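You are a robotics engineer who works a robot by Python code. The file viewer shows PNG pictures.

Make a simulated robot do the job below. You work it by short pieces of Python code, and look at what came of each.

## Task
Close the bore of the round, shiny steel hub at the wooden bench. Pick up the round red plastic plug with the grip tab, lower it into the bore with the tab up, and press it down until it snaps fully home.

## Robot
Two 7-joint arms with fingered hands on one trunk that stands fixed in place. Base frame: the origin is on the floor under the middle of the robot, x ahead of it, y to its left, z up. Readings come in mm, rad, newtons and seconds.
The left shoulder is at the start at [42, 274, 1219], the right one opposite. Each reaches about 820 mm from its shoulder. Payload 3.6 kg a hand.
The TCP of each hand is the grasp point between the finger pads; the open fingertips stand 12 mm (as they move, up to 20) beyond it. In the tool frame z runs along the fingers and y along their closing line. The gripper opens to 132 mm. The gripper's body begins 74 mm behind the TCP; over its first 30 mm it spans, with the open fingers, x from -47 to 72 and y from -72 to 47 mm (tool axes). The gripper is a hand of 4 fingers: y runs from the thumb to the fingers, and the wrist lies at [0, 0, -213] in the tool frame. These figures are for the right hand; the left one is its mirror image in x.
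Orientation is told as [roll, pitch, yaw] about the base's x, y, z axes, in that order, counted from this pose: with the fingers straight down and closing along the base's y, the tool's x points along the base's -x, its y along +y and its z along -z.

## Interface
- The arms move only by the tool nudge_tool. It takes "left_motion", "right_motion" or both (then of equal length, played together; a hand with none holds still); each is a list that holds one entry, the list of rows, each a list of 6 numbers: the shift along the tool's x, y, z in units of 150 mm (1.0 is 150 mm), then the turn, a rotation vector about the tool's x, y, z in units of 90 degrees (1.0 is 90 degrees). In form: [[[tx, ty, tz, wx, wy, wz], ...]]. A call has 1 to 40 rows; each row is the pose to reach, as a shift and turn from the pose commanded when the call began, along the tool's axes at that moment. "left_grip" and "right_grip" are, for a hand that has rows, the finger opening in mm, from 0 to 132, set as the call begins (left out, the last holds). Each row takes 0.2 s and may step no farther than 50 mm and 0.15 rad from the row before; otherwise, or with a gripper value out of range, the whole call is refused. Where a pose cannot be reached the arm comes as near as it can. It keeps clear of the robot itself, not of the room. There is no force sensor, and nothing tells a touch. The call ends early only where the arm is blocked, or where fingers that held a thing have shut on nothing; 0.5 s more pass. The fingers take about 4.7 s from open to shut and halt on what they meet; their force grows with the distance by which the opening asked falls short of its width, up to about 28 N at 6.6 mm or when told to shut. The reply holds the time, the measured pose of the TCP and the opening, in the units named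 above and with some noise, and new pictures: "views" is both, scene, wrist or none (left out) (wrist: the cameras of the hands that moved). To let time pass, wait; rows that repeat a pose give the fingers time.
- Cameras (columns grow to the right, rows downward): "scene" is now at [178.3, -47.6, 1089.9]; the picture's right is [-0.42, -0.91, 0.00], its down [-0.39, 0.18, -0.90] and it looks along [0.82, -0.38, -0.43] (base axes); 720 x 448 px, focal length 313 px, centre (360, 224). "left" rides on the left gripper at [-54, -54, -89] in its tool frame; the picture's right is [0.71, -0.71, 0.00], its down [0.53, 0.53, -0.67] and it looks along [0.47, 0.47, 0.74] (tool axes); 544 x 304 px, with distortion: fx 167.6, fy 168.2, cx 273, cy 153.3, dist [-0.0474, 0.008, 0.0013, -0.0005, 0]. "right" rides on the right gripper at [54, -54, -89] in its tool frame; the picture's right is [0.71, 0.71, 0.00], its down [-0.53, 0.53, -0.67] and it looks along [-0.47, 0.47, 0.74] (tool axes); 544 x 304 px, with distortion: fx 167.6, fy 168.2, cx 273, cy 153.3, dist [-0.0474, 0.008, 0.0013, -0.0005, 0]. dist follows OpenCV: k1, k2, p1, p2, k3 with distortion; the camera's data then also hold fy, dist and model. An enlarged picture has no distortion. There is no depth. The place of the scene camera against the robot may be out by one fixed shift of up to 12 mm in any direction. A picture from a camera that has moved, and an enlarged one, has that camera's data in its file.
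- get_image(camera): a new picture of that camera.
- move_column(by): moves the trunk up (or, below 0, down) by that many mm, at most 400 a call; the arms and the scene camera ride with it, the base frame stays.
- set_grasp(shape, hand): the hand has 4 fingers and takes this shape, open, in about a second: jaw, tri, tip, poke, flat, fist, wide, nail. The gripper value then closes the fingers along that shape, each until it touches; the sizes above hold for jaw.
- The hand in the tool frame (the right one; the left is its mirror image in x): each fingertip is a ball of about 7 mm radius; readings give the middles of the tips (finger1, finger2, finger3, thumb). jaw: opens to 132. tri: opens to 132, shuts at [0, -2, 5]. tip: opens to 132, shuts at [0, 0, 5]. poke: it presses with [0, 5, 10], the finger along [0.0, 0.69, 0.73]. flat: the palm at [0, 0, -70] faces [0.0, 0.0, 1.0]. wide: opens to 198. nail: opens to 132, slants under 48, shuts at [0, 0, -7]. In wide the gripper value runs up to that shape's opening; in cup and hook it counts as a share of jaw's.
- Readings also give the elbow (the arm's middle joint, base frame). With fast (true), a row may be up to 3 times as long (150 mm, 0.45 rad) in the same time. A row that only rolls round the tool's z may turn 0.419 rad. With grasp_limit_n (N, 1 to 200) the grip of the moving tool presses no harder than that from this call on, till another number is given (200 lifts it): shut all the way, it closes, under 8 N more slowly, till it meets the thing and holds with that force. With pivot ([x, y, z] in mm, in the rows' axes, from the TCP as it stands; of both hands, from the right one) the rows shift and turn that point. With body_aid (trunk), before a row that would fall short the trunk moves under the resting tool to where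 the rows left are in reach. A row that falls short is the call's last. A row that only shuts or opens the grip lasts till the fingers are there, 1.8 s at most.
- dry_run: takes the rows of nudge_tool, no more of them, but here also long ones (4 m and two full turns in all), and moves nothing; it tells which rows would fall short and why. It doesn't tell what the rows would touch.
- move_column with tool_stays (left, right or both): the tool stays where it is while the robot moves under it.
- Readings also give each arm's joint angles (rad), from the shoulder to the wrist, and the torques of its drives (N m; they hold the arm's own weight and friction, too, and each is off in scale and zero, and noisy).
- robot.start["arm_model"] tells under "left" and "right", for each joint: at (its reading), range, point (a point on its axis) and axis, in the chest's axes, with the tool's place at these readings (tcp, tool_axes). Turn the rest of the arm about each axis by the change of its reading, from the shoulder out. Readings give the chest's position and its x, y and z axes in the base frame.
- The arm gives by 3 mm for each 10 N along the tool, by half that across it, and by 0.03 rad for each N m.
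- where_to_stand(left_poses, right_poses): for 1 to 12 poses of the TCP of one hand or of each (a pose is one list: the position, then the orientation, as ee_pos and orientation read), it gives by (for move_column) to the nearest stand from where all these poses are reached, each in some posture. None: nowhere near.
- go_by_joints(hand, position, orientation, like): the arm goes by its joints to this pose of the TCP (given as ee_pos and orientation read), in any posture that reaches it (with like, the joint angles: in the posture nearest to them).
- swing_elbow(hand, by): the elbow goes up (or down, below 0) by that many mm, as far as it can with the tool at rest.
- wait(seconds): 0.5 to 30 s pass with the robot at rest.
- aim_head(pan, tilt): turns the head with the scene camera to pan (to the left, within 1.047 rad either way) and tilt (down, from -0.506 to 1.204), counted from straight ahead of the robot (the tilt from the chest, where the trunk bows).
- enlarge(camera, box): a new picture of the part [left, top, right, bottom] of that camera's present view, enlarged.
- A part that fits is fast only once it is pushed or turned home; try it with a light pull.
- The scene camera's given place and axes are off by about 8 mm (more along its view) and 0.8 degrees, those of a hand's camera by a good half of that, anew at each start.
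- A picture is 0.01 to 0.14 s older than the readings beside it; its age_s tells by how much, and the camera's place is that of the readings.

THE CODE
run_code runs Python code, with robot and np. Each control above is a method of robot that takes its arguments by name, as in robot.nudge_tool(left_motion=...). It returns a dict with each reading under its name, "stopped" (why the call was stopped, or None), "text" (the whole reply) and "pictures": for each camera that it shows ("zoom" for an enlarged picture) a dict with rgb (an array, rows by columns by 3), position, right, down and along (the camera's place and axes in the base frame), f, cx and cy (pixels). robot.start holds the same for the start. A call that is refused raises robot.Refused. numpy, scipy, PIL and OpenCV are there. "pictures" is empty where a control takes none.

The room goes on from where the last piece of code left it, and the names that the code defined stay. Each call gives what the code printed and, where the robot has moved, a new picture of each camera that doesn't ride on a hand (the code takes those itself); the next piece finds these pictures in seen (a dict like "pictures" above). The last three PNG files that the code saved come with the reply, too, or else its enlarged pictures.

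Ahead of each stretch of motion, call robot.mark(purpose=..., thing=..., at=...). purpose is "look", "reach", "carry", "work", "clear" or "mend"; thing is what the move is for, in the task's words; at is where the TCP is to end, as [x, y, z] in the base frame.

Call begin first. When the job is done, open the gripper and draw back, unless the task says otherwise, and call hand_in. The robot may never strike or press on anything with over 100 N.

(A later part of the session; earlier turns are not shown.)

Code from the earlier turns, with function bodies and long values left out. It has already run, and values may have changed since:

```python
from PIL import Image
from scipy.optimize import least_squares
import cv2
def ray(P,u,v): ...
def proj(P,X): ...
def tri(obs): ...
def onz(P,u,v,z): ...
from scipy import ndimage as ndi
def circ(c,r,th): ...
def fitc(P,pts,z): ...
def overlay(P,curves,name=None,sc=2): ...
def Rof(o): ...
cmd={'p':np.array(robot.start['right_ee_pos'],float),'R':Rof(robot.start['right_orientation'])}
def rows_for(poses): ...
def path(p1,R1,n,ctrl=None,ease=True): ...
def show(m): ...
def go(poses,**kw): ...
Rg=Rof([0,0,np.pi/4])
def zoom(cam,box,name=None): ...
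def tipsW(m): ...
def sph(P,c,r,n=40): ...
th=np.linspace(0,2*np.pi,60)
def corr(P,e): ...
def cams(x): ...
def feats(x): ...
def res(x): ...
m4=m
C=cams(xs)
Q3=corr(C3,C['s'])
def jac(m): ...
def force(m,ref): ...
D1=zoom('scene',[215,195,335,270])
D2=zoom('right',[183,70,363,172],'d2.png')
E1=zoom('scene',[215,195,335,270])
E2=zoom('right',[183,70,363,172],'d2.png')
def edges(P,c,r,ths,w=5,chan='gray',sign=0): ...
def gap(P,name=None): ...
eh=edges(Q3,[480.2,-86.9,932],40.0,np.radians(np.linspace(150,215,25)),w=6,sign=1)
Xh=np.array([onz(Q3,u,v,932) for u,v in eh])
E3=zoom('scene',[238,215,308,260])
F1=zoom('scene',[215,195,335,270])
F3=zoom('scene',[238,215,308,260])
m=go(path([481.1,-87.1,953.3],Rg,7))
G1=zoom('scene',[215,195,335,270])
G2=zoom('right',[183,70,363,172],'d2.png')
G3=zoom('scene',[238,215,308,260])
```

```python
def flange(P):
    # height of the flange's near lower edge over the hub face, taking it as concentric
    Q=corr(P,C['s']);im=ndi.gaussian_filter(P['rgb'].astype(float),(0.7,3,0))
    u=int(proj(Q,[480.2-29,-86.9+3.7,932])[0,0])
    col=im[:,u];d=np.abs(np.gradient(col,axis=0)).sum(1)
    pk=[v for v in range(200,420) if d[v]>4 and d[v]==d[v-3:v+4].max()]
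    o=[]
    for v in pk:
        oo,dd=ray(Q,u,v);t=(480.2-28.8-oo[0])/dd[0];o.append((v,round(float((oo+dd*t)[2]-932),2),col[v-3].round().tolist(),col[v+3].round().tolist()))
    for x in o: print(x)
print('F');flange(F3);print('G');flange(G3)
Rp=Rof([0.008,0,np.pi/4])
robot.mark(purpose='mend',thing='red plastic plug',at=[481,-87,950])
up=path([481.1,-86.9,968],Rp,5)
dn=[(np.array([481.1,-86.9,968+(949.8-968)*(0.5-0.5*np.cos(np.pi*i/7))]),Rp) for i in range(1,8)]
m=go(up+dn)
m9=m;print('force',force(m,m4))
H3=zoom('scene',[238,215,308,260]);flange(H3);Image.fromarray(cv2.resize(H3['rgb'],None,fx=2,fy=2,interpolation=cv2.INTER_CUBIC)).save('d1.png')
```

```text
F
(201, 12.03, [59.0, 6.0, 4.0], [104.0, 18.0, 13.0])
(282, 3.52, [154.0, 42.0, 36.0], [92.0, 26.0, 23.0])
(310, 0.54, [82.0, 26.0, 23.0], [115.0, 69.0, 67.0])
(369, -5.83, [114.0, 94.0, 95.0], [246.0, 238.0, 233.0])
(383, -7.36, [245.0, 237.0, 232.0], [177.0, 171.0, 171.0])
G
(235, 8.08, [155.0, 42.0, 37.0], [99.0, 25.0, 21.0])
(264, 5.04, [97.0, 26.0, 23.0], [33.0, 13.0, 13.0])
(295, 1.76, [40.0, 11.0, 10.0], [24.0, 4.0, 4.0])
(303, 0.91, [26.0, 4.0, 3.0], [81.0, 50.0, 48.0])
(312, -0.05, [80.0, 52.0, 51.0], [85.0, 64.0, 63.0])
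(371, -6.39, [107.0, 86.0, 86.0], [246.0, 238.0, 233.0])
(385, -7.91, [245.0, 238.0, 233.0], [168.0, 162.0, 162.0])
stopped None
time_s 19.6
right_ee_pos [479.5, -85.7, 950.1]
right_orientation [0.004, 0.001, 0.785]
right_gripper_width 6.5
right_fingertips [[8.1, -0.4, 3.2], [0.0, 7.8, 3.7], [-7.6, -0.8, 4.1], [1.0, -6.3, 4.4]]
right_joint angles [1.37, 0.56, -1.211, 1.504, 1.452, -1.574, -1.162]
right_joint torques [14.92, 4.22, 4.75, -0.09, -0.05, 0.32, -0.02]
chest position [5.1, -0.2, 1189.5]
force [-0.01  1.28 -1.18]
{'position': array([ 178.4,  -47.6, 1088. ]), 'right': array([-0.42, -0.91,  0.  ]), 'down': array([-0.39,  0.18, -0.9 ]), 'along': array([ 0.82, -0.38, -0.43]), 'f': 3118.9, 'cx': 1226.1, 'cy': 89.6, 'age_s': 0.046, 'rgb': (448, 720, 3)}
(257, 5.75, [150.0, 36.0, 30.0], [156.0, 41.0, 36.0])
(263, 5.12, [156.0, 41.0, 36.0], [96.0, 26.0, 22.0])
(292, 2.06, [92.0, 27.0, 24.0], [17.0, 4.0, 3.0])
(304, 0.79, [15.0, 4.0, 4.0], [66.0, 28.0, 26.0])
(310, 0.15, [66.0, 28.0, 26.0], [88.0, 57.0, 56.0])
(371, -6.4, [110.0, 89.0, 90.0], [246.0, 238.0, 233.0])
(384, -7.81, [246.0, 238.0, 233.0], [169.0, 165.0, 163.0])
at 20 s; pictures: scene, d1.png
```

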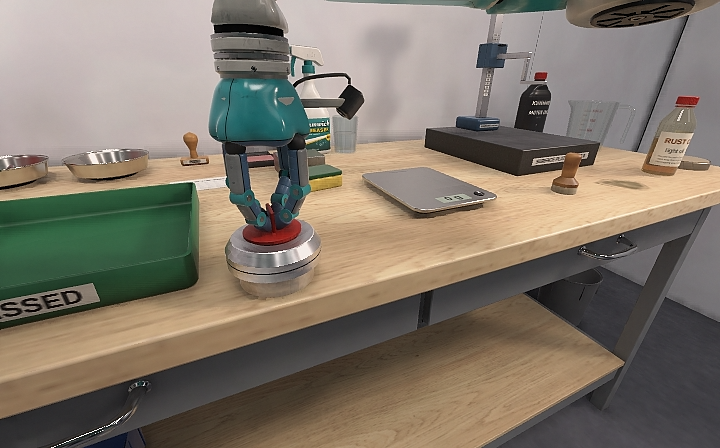

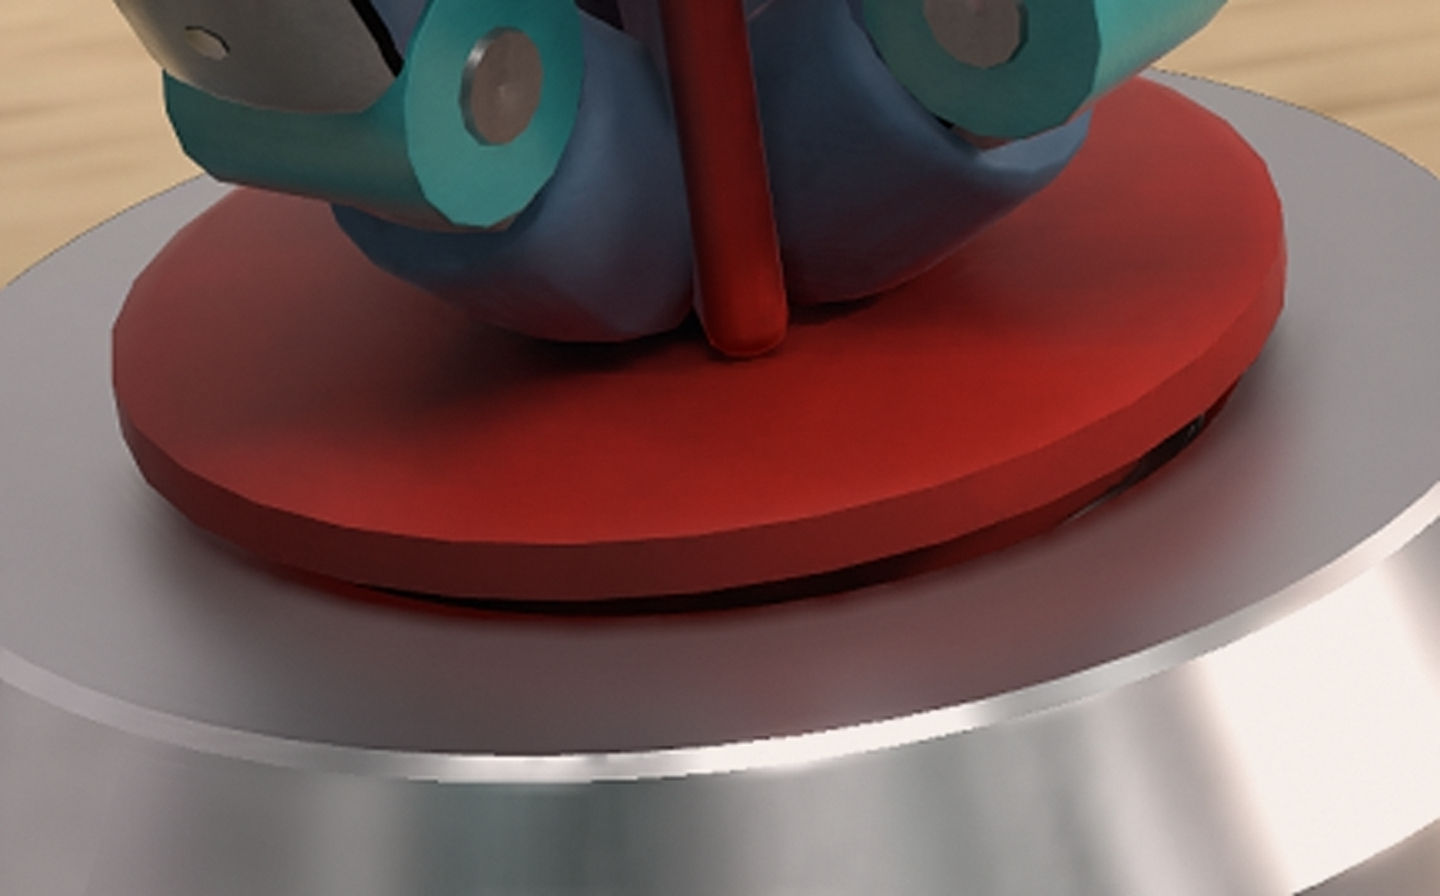

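```python
H1=zoom('scene',[215,195,335,270]);H2=zoom('right',[183,70,363,172])
ims=[cv2.resize(P['rgb'][110:370,70:610],None,fx=1.5,fy=1.5,interpolation=cv2.INTER_CUBIC) for P in (D1,F1,G1,H1)]
Image.fromarray(np.vstack([np.hstack(ims[:2]),np.hstack(ims[2:])])).save('cmp.png')
def hubalign(P):
    Q=corr(P,C['s']);c=[480.2,-86.9,932]
    e1=edges(Q,c,40.0,np.radians(np.linspace(140,235,40)),w=5,sign=1)
    e2=np.vstack([edges(Q,c,40.0,np.radians(np.linspace(a,b,15)),w=6,chan='red',sign=1) for a,b in ((40,60),(-65,-48))])
    E=np.vstack([e1,e2])
    def f(x):
        QQ=corr(Q,np.r_[x[0],x[1],x[2],0,0,x[3]]);X=np.array([onz(QQ,u,v,932) for u,v in E])
        return np.r_[np.hypot(X[:,0]-c[0],X[:,1]-c[1])-40.0,x[2]*0.1,x[3]*100]
    s=least_squares(f,np.zeros(4),loss='soft_l1',f_scale=0.15);x=s.x
    return corr(Q,np.r_[x[0],x[1],x[2],0,0,x[3]]),x,np.std(s.fun)
def plugfit(P,z0):
    Q,x,sd_=hubalign(P)
    # silhouette of the flange: far top edge, and near top edge (red channel step)
    far=np.vstack([edges(Q,[480.2,-86.9,z0+3],29,np.radians(np.linspace(a,b,15)),w=8,chan='red',sign=-1) for a,b in ((45,75),(-90,-60))])
    near=edges(Q,[480.2,-86.9,z0+3],29,np.radians(np.linspace(110,235,40)),w=6,chan='r',sign=-1)
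    E=np.vstack([far,near])
    def f(p):
        n=np.array([p[3],p[4],1.]);n/=np.linalg.norm(n);o=[]
        for u,v in E:
            oo,d=ray(Q,u,v);X=oo+d*((p[:3]-oo)@n)/(d@n);o.append(np.linalg.norm(X-p[:3])-p[5])
        return np.r_[o,(p[0]-480.2)*3]
    s=least_squares(f,[480.2,-86.9,z0+3,0,0,29],loss='soft_l1',f_scale=0.15)
    print('cam',np.round(x,3),round(sd_,2),'plug',np.round(s.x[:3],2),'n',np.round(s.x[3:5]*1000,1),'r',round(s.x[5],2),'sd',round(np.std(s.fun),2))
for P,z in ((D1,933),(E1,932.3),(F1,932.3),(G1,937),(H1,934)): plugfit(P,z)
Image.fromarray(np.vstack([np.hstack([D2['rgb'],E2['rgb']]),np.hstack([G2['rgb'],H2['rgb']])])).save('cmp2.png')
```

```text
{'position': array([ 178.4,  -47.6, 1088. ]), 'right': array([-0.42, -0.91,  0.  ]), 'down': array([-0.39,  0.18, -0.9 ]), 'along': array([ 0.82, -0.38, -0.43]), 'f': 1871.3, 'cx': 867.7, 'cy': 173.2, 'age_s': 0.046, 'rgb': (448, 720, 3)}
{'position': array([ 480.4, -161.5, 1039.9]), 'right': array([-1.  , -0.  ,  0.01]), 'down': array([0.  , 0.74, 0.67]), 'along': array([-0.  ,  0.67, -0.74]), 'f': 493.5, 'cx': 271.5, 'cy': 251.5, 'age_s': 0.013, 'rgb': (307, 544, 3)}
cam [-0.94 -0.06  3.41 -0.01] 0.24 plug [480.2  -86.86 936.11] n [-11.7  26.4] r 28.81 sd 0.24
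cam [-0.94 -0.13  3.35 -0.01] 0.6 plug [480.2  -86.88 935.12] n [1.5 7.1] r 28.78 sd 0.27
cam [-0.95  0.    3.43 -0.01] 0.47 plug [480.2  -86.86 935.1 ] n [1.5 6.3] r 28.77 sd 0.35
cam [-1.64 -0.33  3.72 -0.01] 0.58 plug [480.2  -86.84 940.78] n [-17.5  27. ] r 28.85 sd 0.57
cam [-1.69 -0.29  3.64 -0.01] 0.25 plug [480.2  -86.56 937.34] n [-1.9 27.3] r 28.8 sd 0.59
at 20 s; pictures: cmp.png, cmp2.png
```

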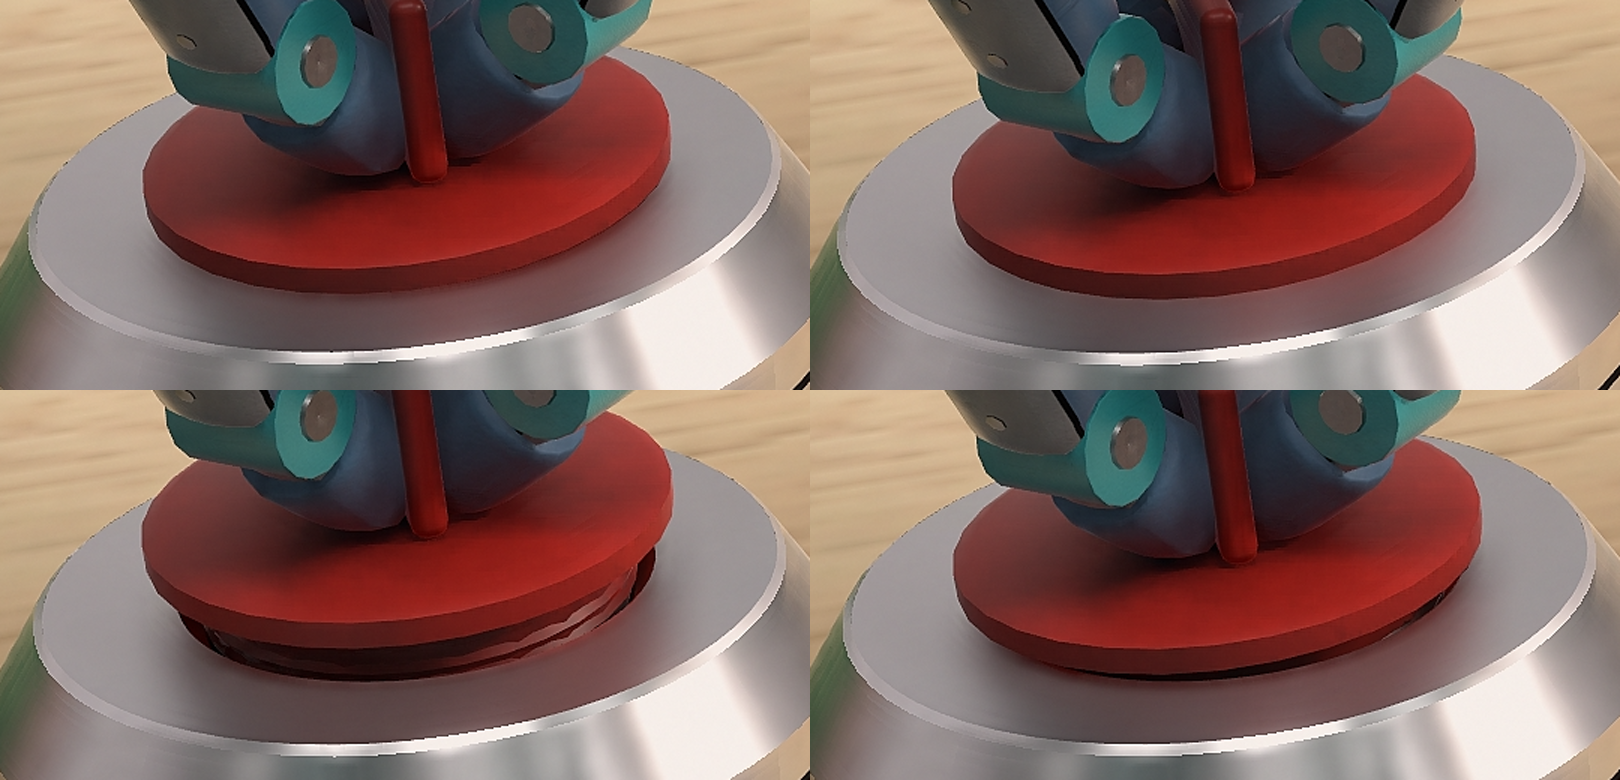

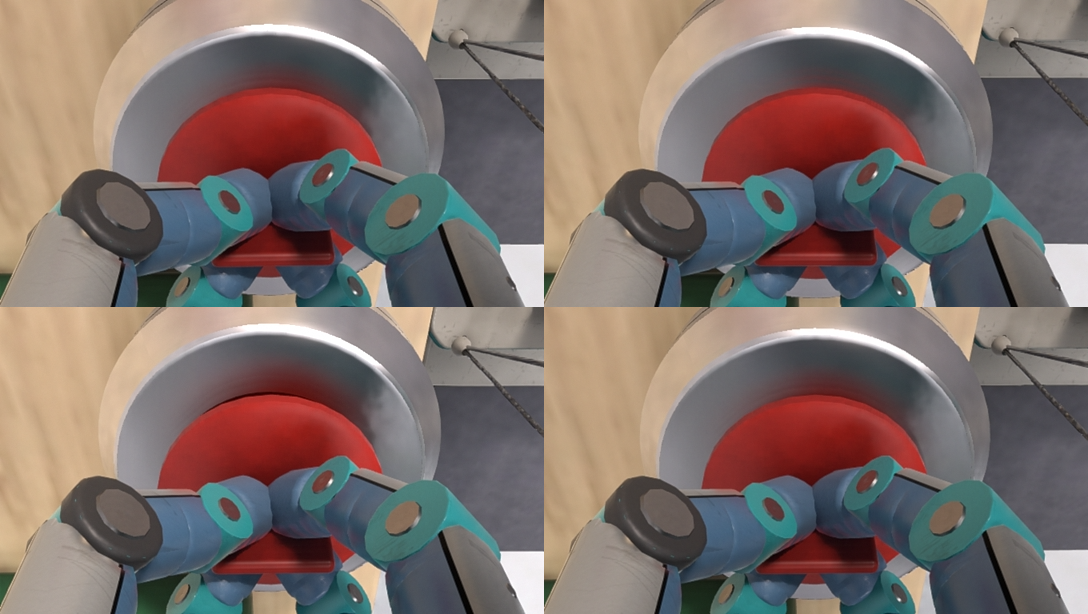

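```python
Rp=Rof([0.019,0,np.pi/4])
robot.mark(purpose='work',thing='red plastic plug',at=[481,-87,947])
m=go(path([481.1,-87.4,928.5],Rp,8))
m10=m;print('force',force(m,m4))
I1=zoom('scene',[215,195,335,270]);plugfit(I1,932.3)
I3=zoom('scene',[238,215,308,260]);flange(I3);Image.fromarray(cv2.resize(I3['rgb'],None,fx=2,fy=2,interpolation=cv2.INTER_CUBIC)).save('d1.png')
```

```text
stopped None
time_s 21.4
right_ee_pos [479.9, -88.2, 947.2]
right_orientation [0.018, -0.01, 0.786]
right_gripper_width 7.0
right_fingertips [[8.1, -0.4, 3.2], [0.0, 7.8, 3.7], [-7.6, -0.8, 4.1], [1.0, -6.3, 4.4]]
right_joint angles [1.372, 0.567, -1.229, 1.496, 1.464, -1.541, -1.178]
right_joint torques [-0.7, -3.0, -4.77, -1.47, -0.3, 2.5, -0.09]
chest position [2.3, -0.1, 1191.2]
force [  4.93  11.4  -41.21]
{'position': array([ 175.5,  -47.9, 1089.4]), 'right': array([-0.42, -0.91, -0.  ]), 'down': array([-0.38,  0.18, -0.91]), 'along': array([ 0.82, -0.38, -0.42]), 'f': 1871.3, 'cx': 867.7, 'cy': 173.2, 'age_s': 0.016, 'rgb': (448, 720, 3)}
cam [-1.81 -0.19  3.91 -0.01] 0.45 plug [480.2  -86.89 935.11] n [4.5 0.7] r 28.77 sd 0.29
{'position': array([ 175.5,  -47.9, 1089.4]), 'right': array([-0.42, -0.91, -0.  ]), 'down': array([-0.38,  0.18, -0.91]), 'along': array([ 0.82, -0.38, -0.42]), 'f': 3118.9, 'cx': 1226.1, 'cy': 89.6, 'age_s': 0.016, 'rgb': (448, 720, 3)}
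(205, 12.24, [66.0, 2.0, 1.0], [42.0, 4.0, 4.0])
(210, 11.72, [38.0, 3.0, 3.0], [109.0, 19.0, 14.0])
(291, 3.18, [155.0, 42.0, 37.0], [93.0, 27.0, 24.0])
(319, 0.18, [82.0, 25.0, 23.0], [114.0, 63.0, 62.0])
(379, -6.31, [111.0, 93.0, 94.0], [246.0, 238.0, 233.0])
(392, -7.73, [246.0, 238.0, 233.0], [167.0, 162.0, 161.0])
at 21 s; pictures: scene, d1.png
```

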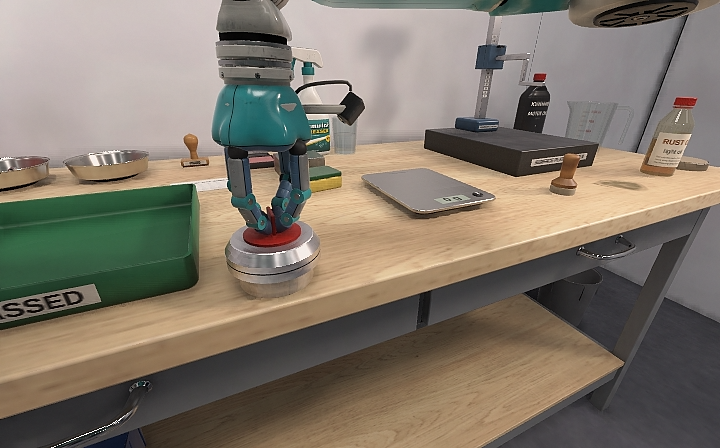

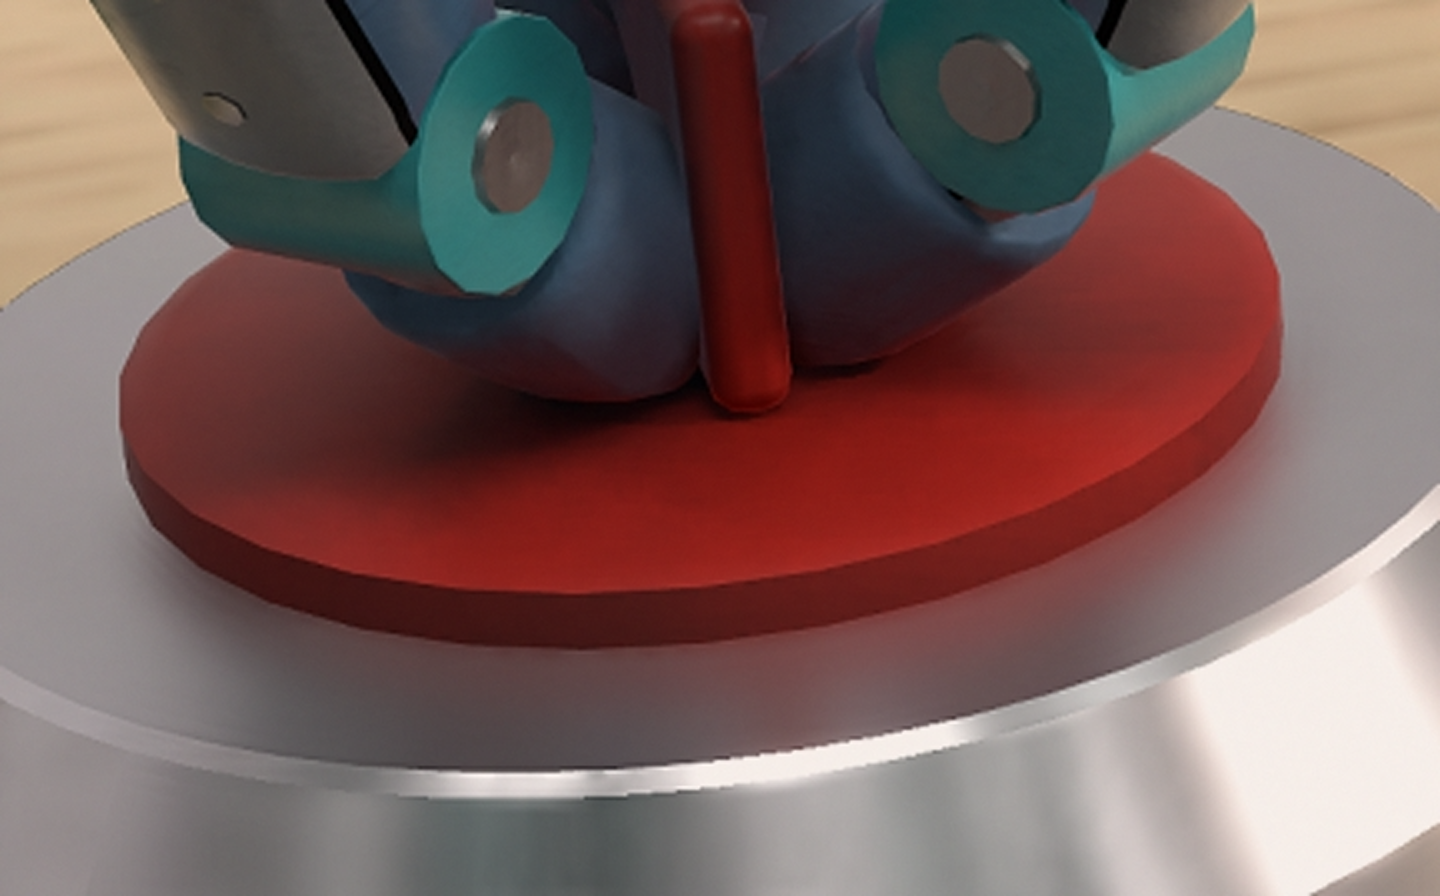

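```python
robot.mark(purpose='work',thing='red plastic plug',at=[481,-87,949])
m=go(path([481.1,-87.4,949.2],Rp,8))
m11=m;print('force',force(m,m4))
J1=zoom('scene',[215,195,335,270]);plugfit(J1,932.8)
J3=zoom('scene',[238,215,308,260]);flange(J3);Image.fromarray(cv2.resize(J3['rgb'],None,fx=2,fy=2,interpolation=cv2.INTER_CUBIC)).save('d1.png')
```

```text
stopped None
time_s 23.1
right_ee_pos [480.0, -88.2, 947.6]
right_orientation [0.021, -0.001, 0.789]
right_gripper_width 6.6
right_fingertips [[8.1, -0.4, 3.2], [0.0, 7.8, 3.7], [-7.6, -0.8, 4.1], [1.0, -6.3, 4.4]]
right_joint angles [1.374, 0.569, -1.225, 1.503, 1.471, -1.552, -1.171]
right_joint torques [17.27, 5.47, 6.03, 0.64, 0.24, 0.0, -0.03]
chest position [5.9, -1.1, 1190.1]
force [-1.7  -0.17  5.21]
{'position': array([ 178.7,  -47.7, 1088.4]), 'right': array([-0.42, -0.91,  0.  ]), 'down': array([-0.39,  0.18, -0.9 ]), 'along': array([ 0.82, -0.38, -0.43]), 'f': 1871.3, 'cx': 867.7, 'cy': 173.2, 'age_s': 0.019, 'rgb': (448, 720, 3)}
cam [-1.68 -0.29  3.59 -0.01] 0.47 plug [480.2  -86.96 935.18] n [4.7 1.4] r 28.77 sd 0.11
{'position': array([ 178.7,  -47.7, 1088.4]), 'right': array([-0.42, -0.91,  0.  ]), 'down': array([-0.39,  0.18, -0.9 ]), 'along': array([ 0.82, -0.38, -0.43]), 'f': 3118.9, 'cx': 1226.1, 'cy': 89.6, 'age_s': 0.019, 'rgb': (448, 720, 3)}
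(204, 11.74, [47.0, 4.0, 3.0], [107.0, 19.0, 14.0])
(285, 3.28, [156.0, 40.0, 35.0], [93.0, 26.0, 23.0])
(314, 0.2, [83.0, 26.0, 24.0], [111.0, 58.0, 57.0])
(375, -6.35, [110.0, 92.0, 93.0], [246.0, 238.0, 233.0])
(389, -7.87, [246.0, 238.0, 233.0], [167.0, 162.0, 161.0])
at 23 s; pictures: scene, d1.png
```

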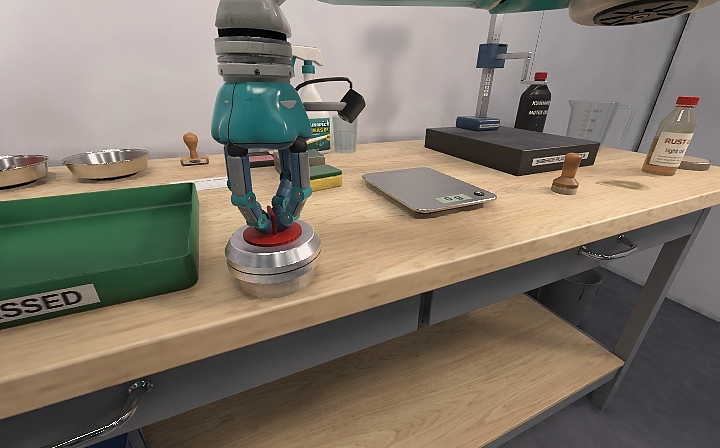

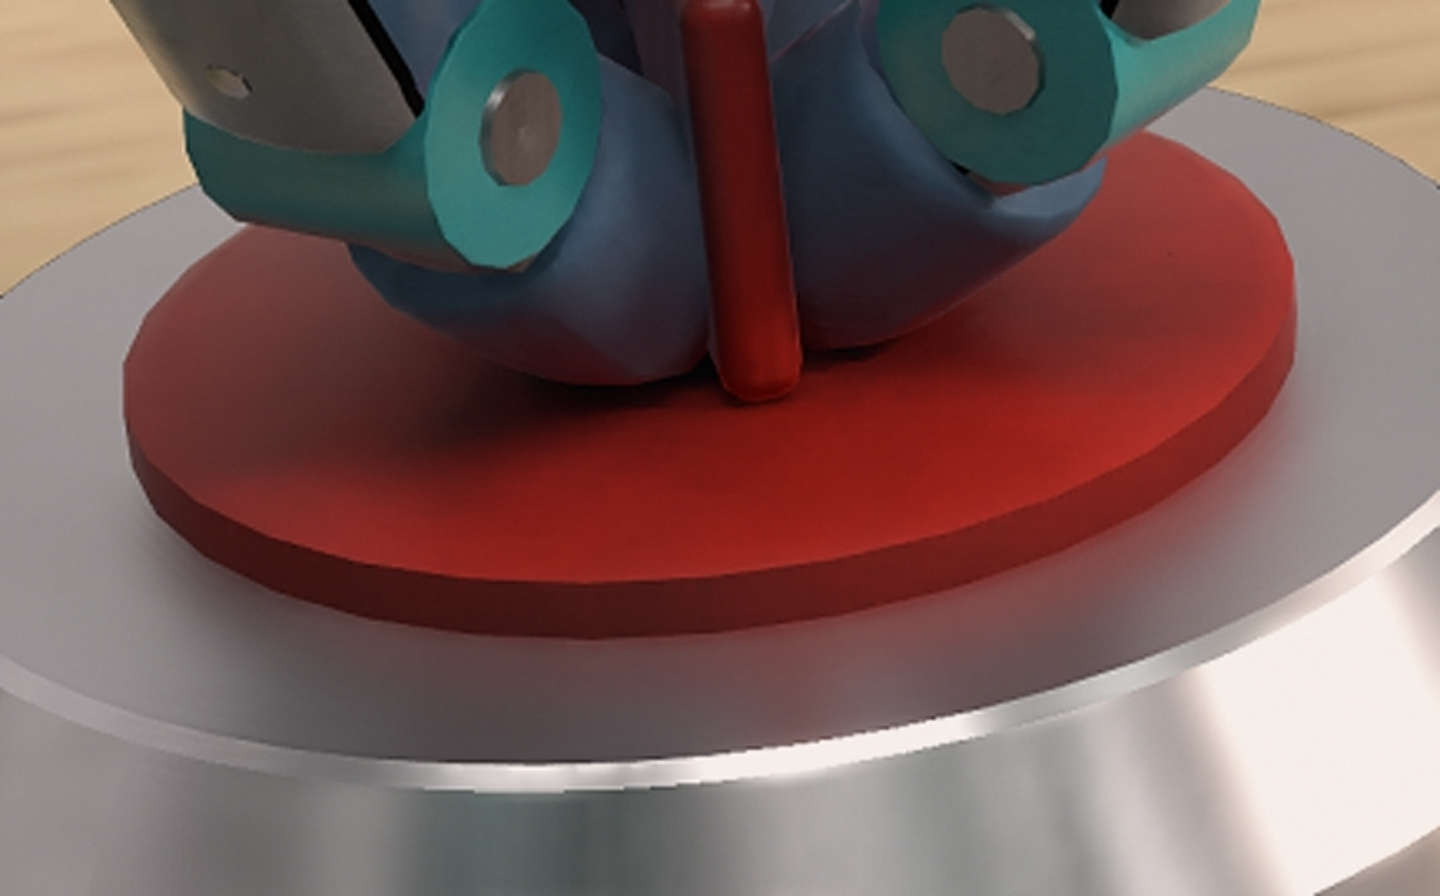

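```python
robot.mark(purpose='clear',thing='red plastic plug',at=[450,-170,1075])
m=go([(cmd['p'],Rp)],right_grip=26)
if m['right_gripper_width']>18:
    m=go(path([450,-170,1075],Rg,13,ctrl=[[481,-87.4,1045]]),right_grip=100)
K1=zoom('scene',[215,195,335,270]);plugfit(K1,932.3)
K3=zoom('scene',[238,215,308,260]);flange(K3)
Image.fromarray(cv2.resize(K1['rgb'],None,fx=2,fy=2,interpolation=cv2.INTER_CUBIC)).save('d1.png')
Rr=robot.get_image(camera='right')['pictures']['right'];u,v=proj(Rr,[480,-87,935])[0]
K2=zoom('right',[int(u-45),int(v-35),int(u+45),int(v+30)],'d2.png')
```

```text
stopped None
time_s 24.5
right_ee_pos [481.2, -86.4, 950.3]
right_orientation [0.017, 0.0, 0.788]
right_gripper_width 27.8
right_fingertips [[19.6, 0.2, 4.8], [0.1, 20.6, 4.6], [-19.2, 0.1, 5.1], [-0.5, -20.2, 5.3]]
right_joint angles [1.377, 0.569, -1.225, 1.503, 1.473, -1.555, -1.169]
right_joint torques [14.27, 5.74, 4.64, 0.44, 0.0, 0.01, 0.01]
chest position [5.6, -0.9, 1190.2]
stopped None
time_s 27.5
right_ee_pos [449.4, -170.5, 1075.5]
right_orientation [0.001, 0.001, 0.787]
right_gripper_width 98.7
right_fingertips [[55.6, -0.6, 3.8], [0.6, 56.4, 5.7], [-56.4, 0.0, 5.1], [-0.1, -56.1, 6.2]]
right_joint angles [1.464, 0.876, -1.047, 1.768, 1.672, -1.761, -1.152]
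right_joint torques [13.44, 5.85, 4.52, -1.77, -0.08, 0.1, -0.11]
chest position [5.6, -0.9, 1190.2]
{'position': array([ 178.4,  -47.5, 1088.7]), 'right': array([-0.42, -0.91,  0.  ]), 'down': array([-0.39,  0.18, -0.9 ]), 'along': array([ 0.82, -0.38, -0.43]), 'f': 1871.3, 'cx': 867.7, 'cy': 173.2, 'age_s': 0.043, 'rgb': (448, 720, 3)}
cam [-1.77 -0.22  3.84 -0.01] 0.19 plug [480.2  -86.92 935.16] n [4.3 0. ] r 28.77 sd 0.05
{'position': array([ 178.4,  -47.5, 1088.7]), 'right': array([-0.42, -0.91,  0.  ]), 'down': array([-0.39,  0.18, -0.9 ]), 'along': array([ 0.82, -0.38, -0.43]), 'f': 3118.9, 'cx': 1226.1, 'cy': 89.6, 'age_s': 0.043, 'rgb': (448, 720, 3)}
(200, 12.36, [74.0, 3.0, 1.0], [58.0, 14.0, 12.0])
(205, 11.84, [58.0, 15.0, 13.0], [141.0, 31.0, 25.0])
(287, 3.26, [182.0, 55.0, 49.0], [90.0, 25.0, 22.0])
(316, 0.18, [85.0, 26.0, 24.0], [118.0, 68.0, 68.0])
(371, -5.73, [132.0, 109.0, 110.0], [134.0, 112.0, 112.0])
(376, -6.27, [136.0, 114.0, 115.0], [245.0, 237.0, 232.0])
(390, -7.79, [246.0, 238.0, 233.0], [169.0, 164.0, 162.0])
{'position': array([ 448.5, -244. , 1165.9]), 'right': array([-1., -0.,  0.]), 'down': array([-0.  ,  0.74,  0.67]), 'along': array([-0.  ,  0.67, -0.74]), 'f': 784.9, 'cx': 367.0, 'cy': 275.8, 'age_s': 0.044, 'rgb': (307, 544, 3)}
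at 27 s; pictures: scene, d1.png, d2.png
```

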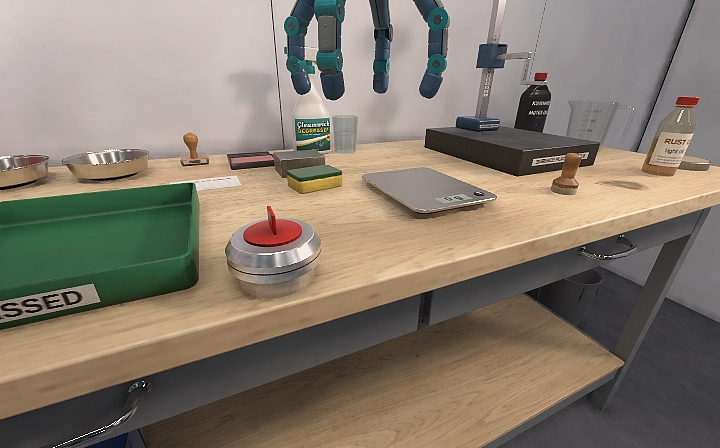

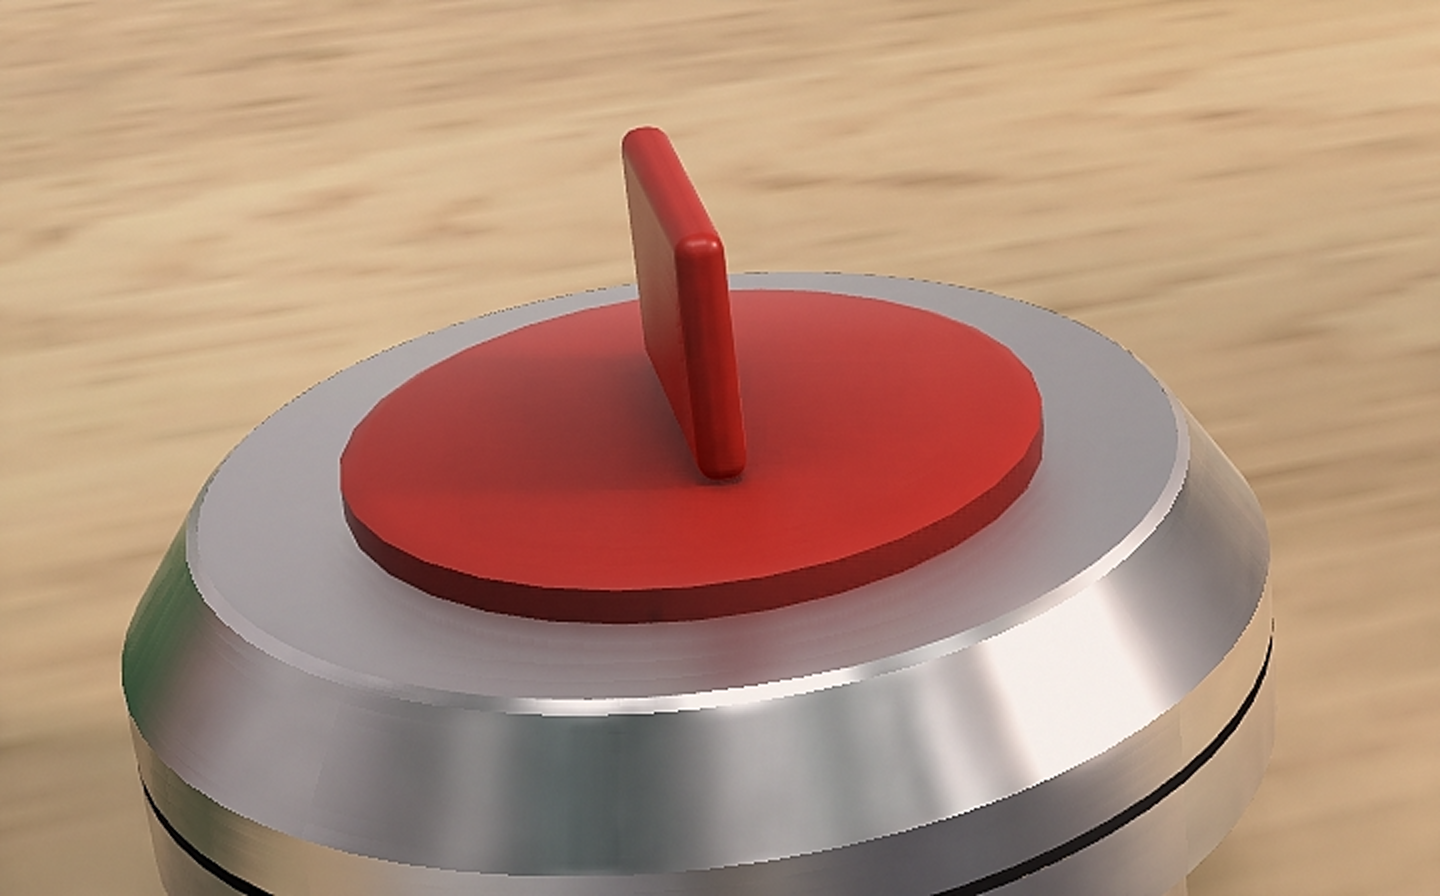

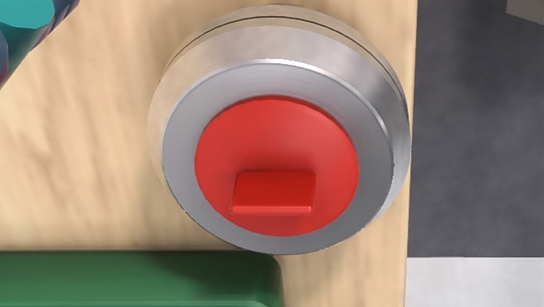

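Request:
hand_in()

```text
Handed in.
```

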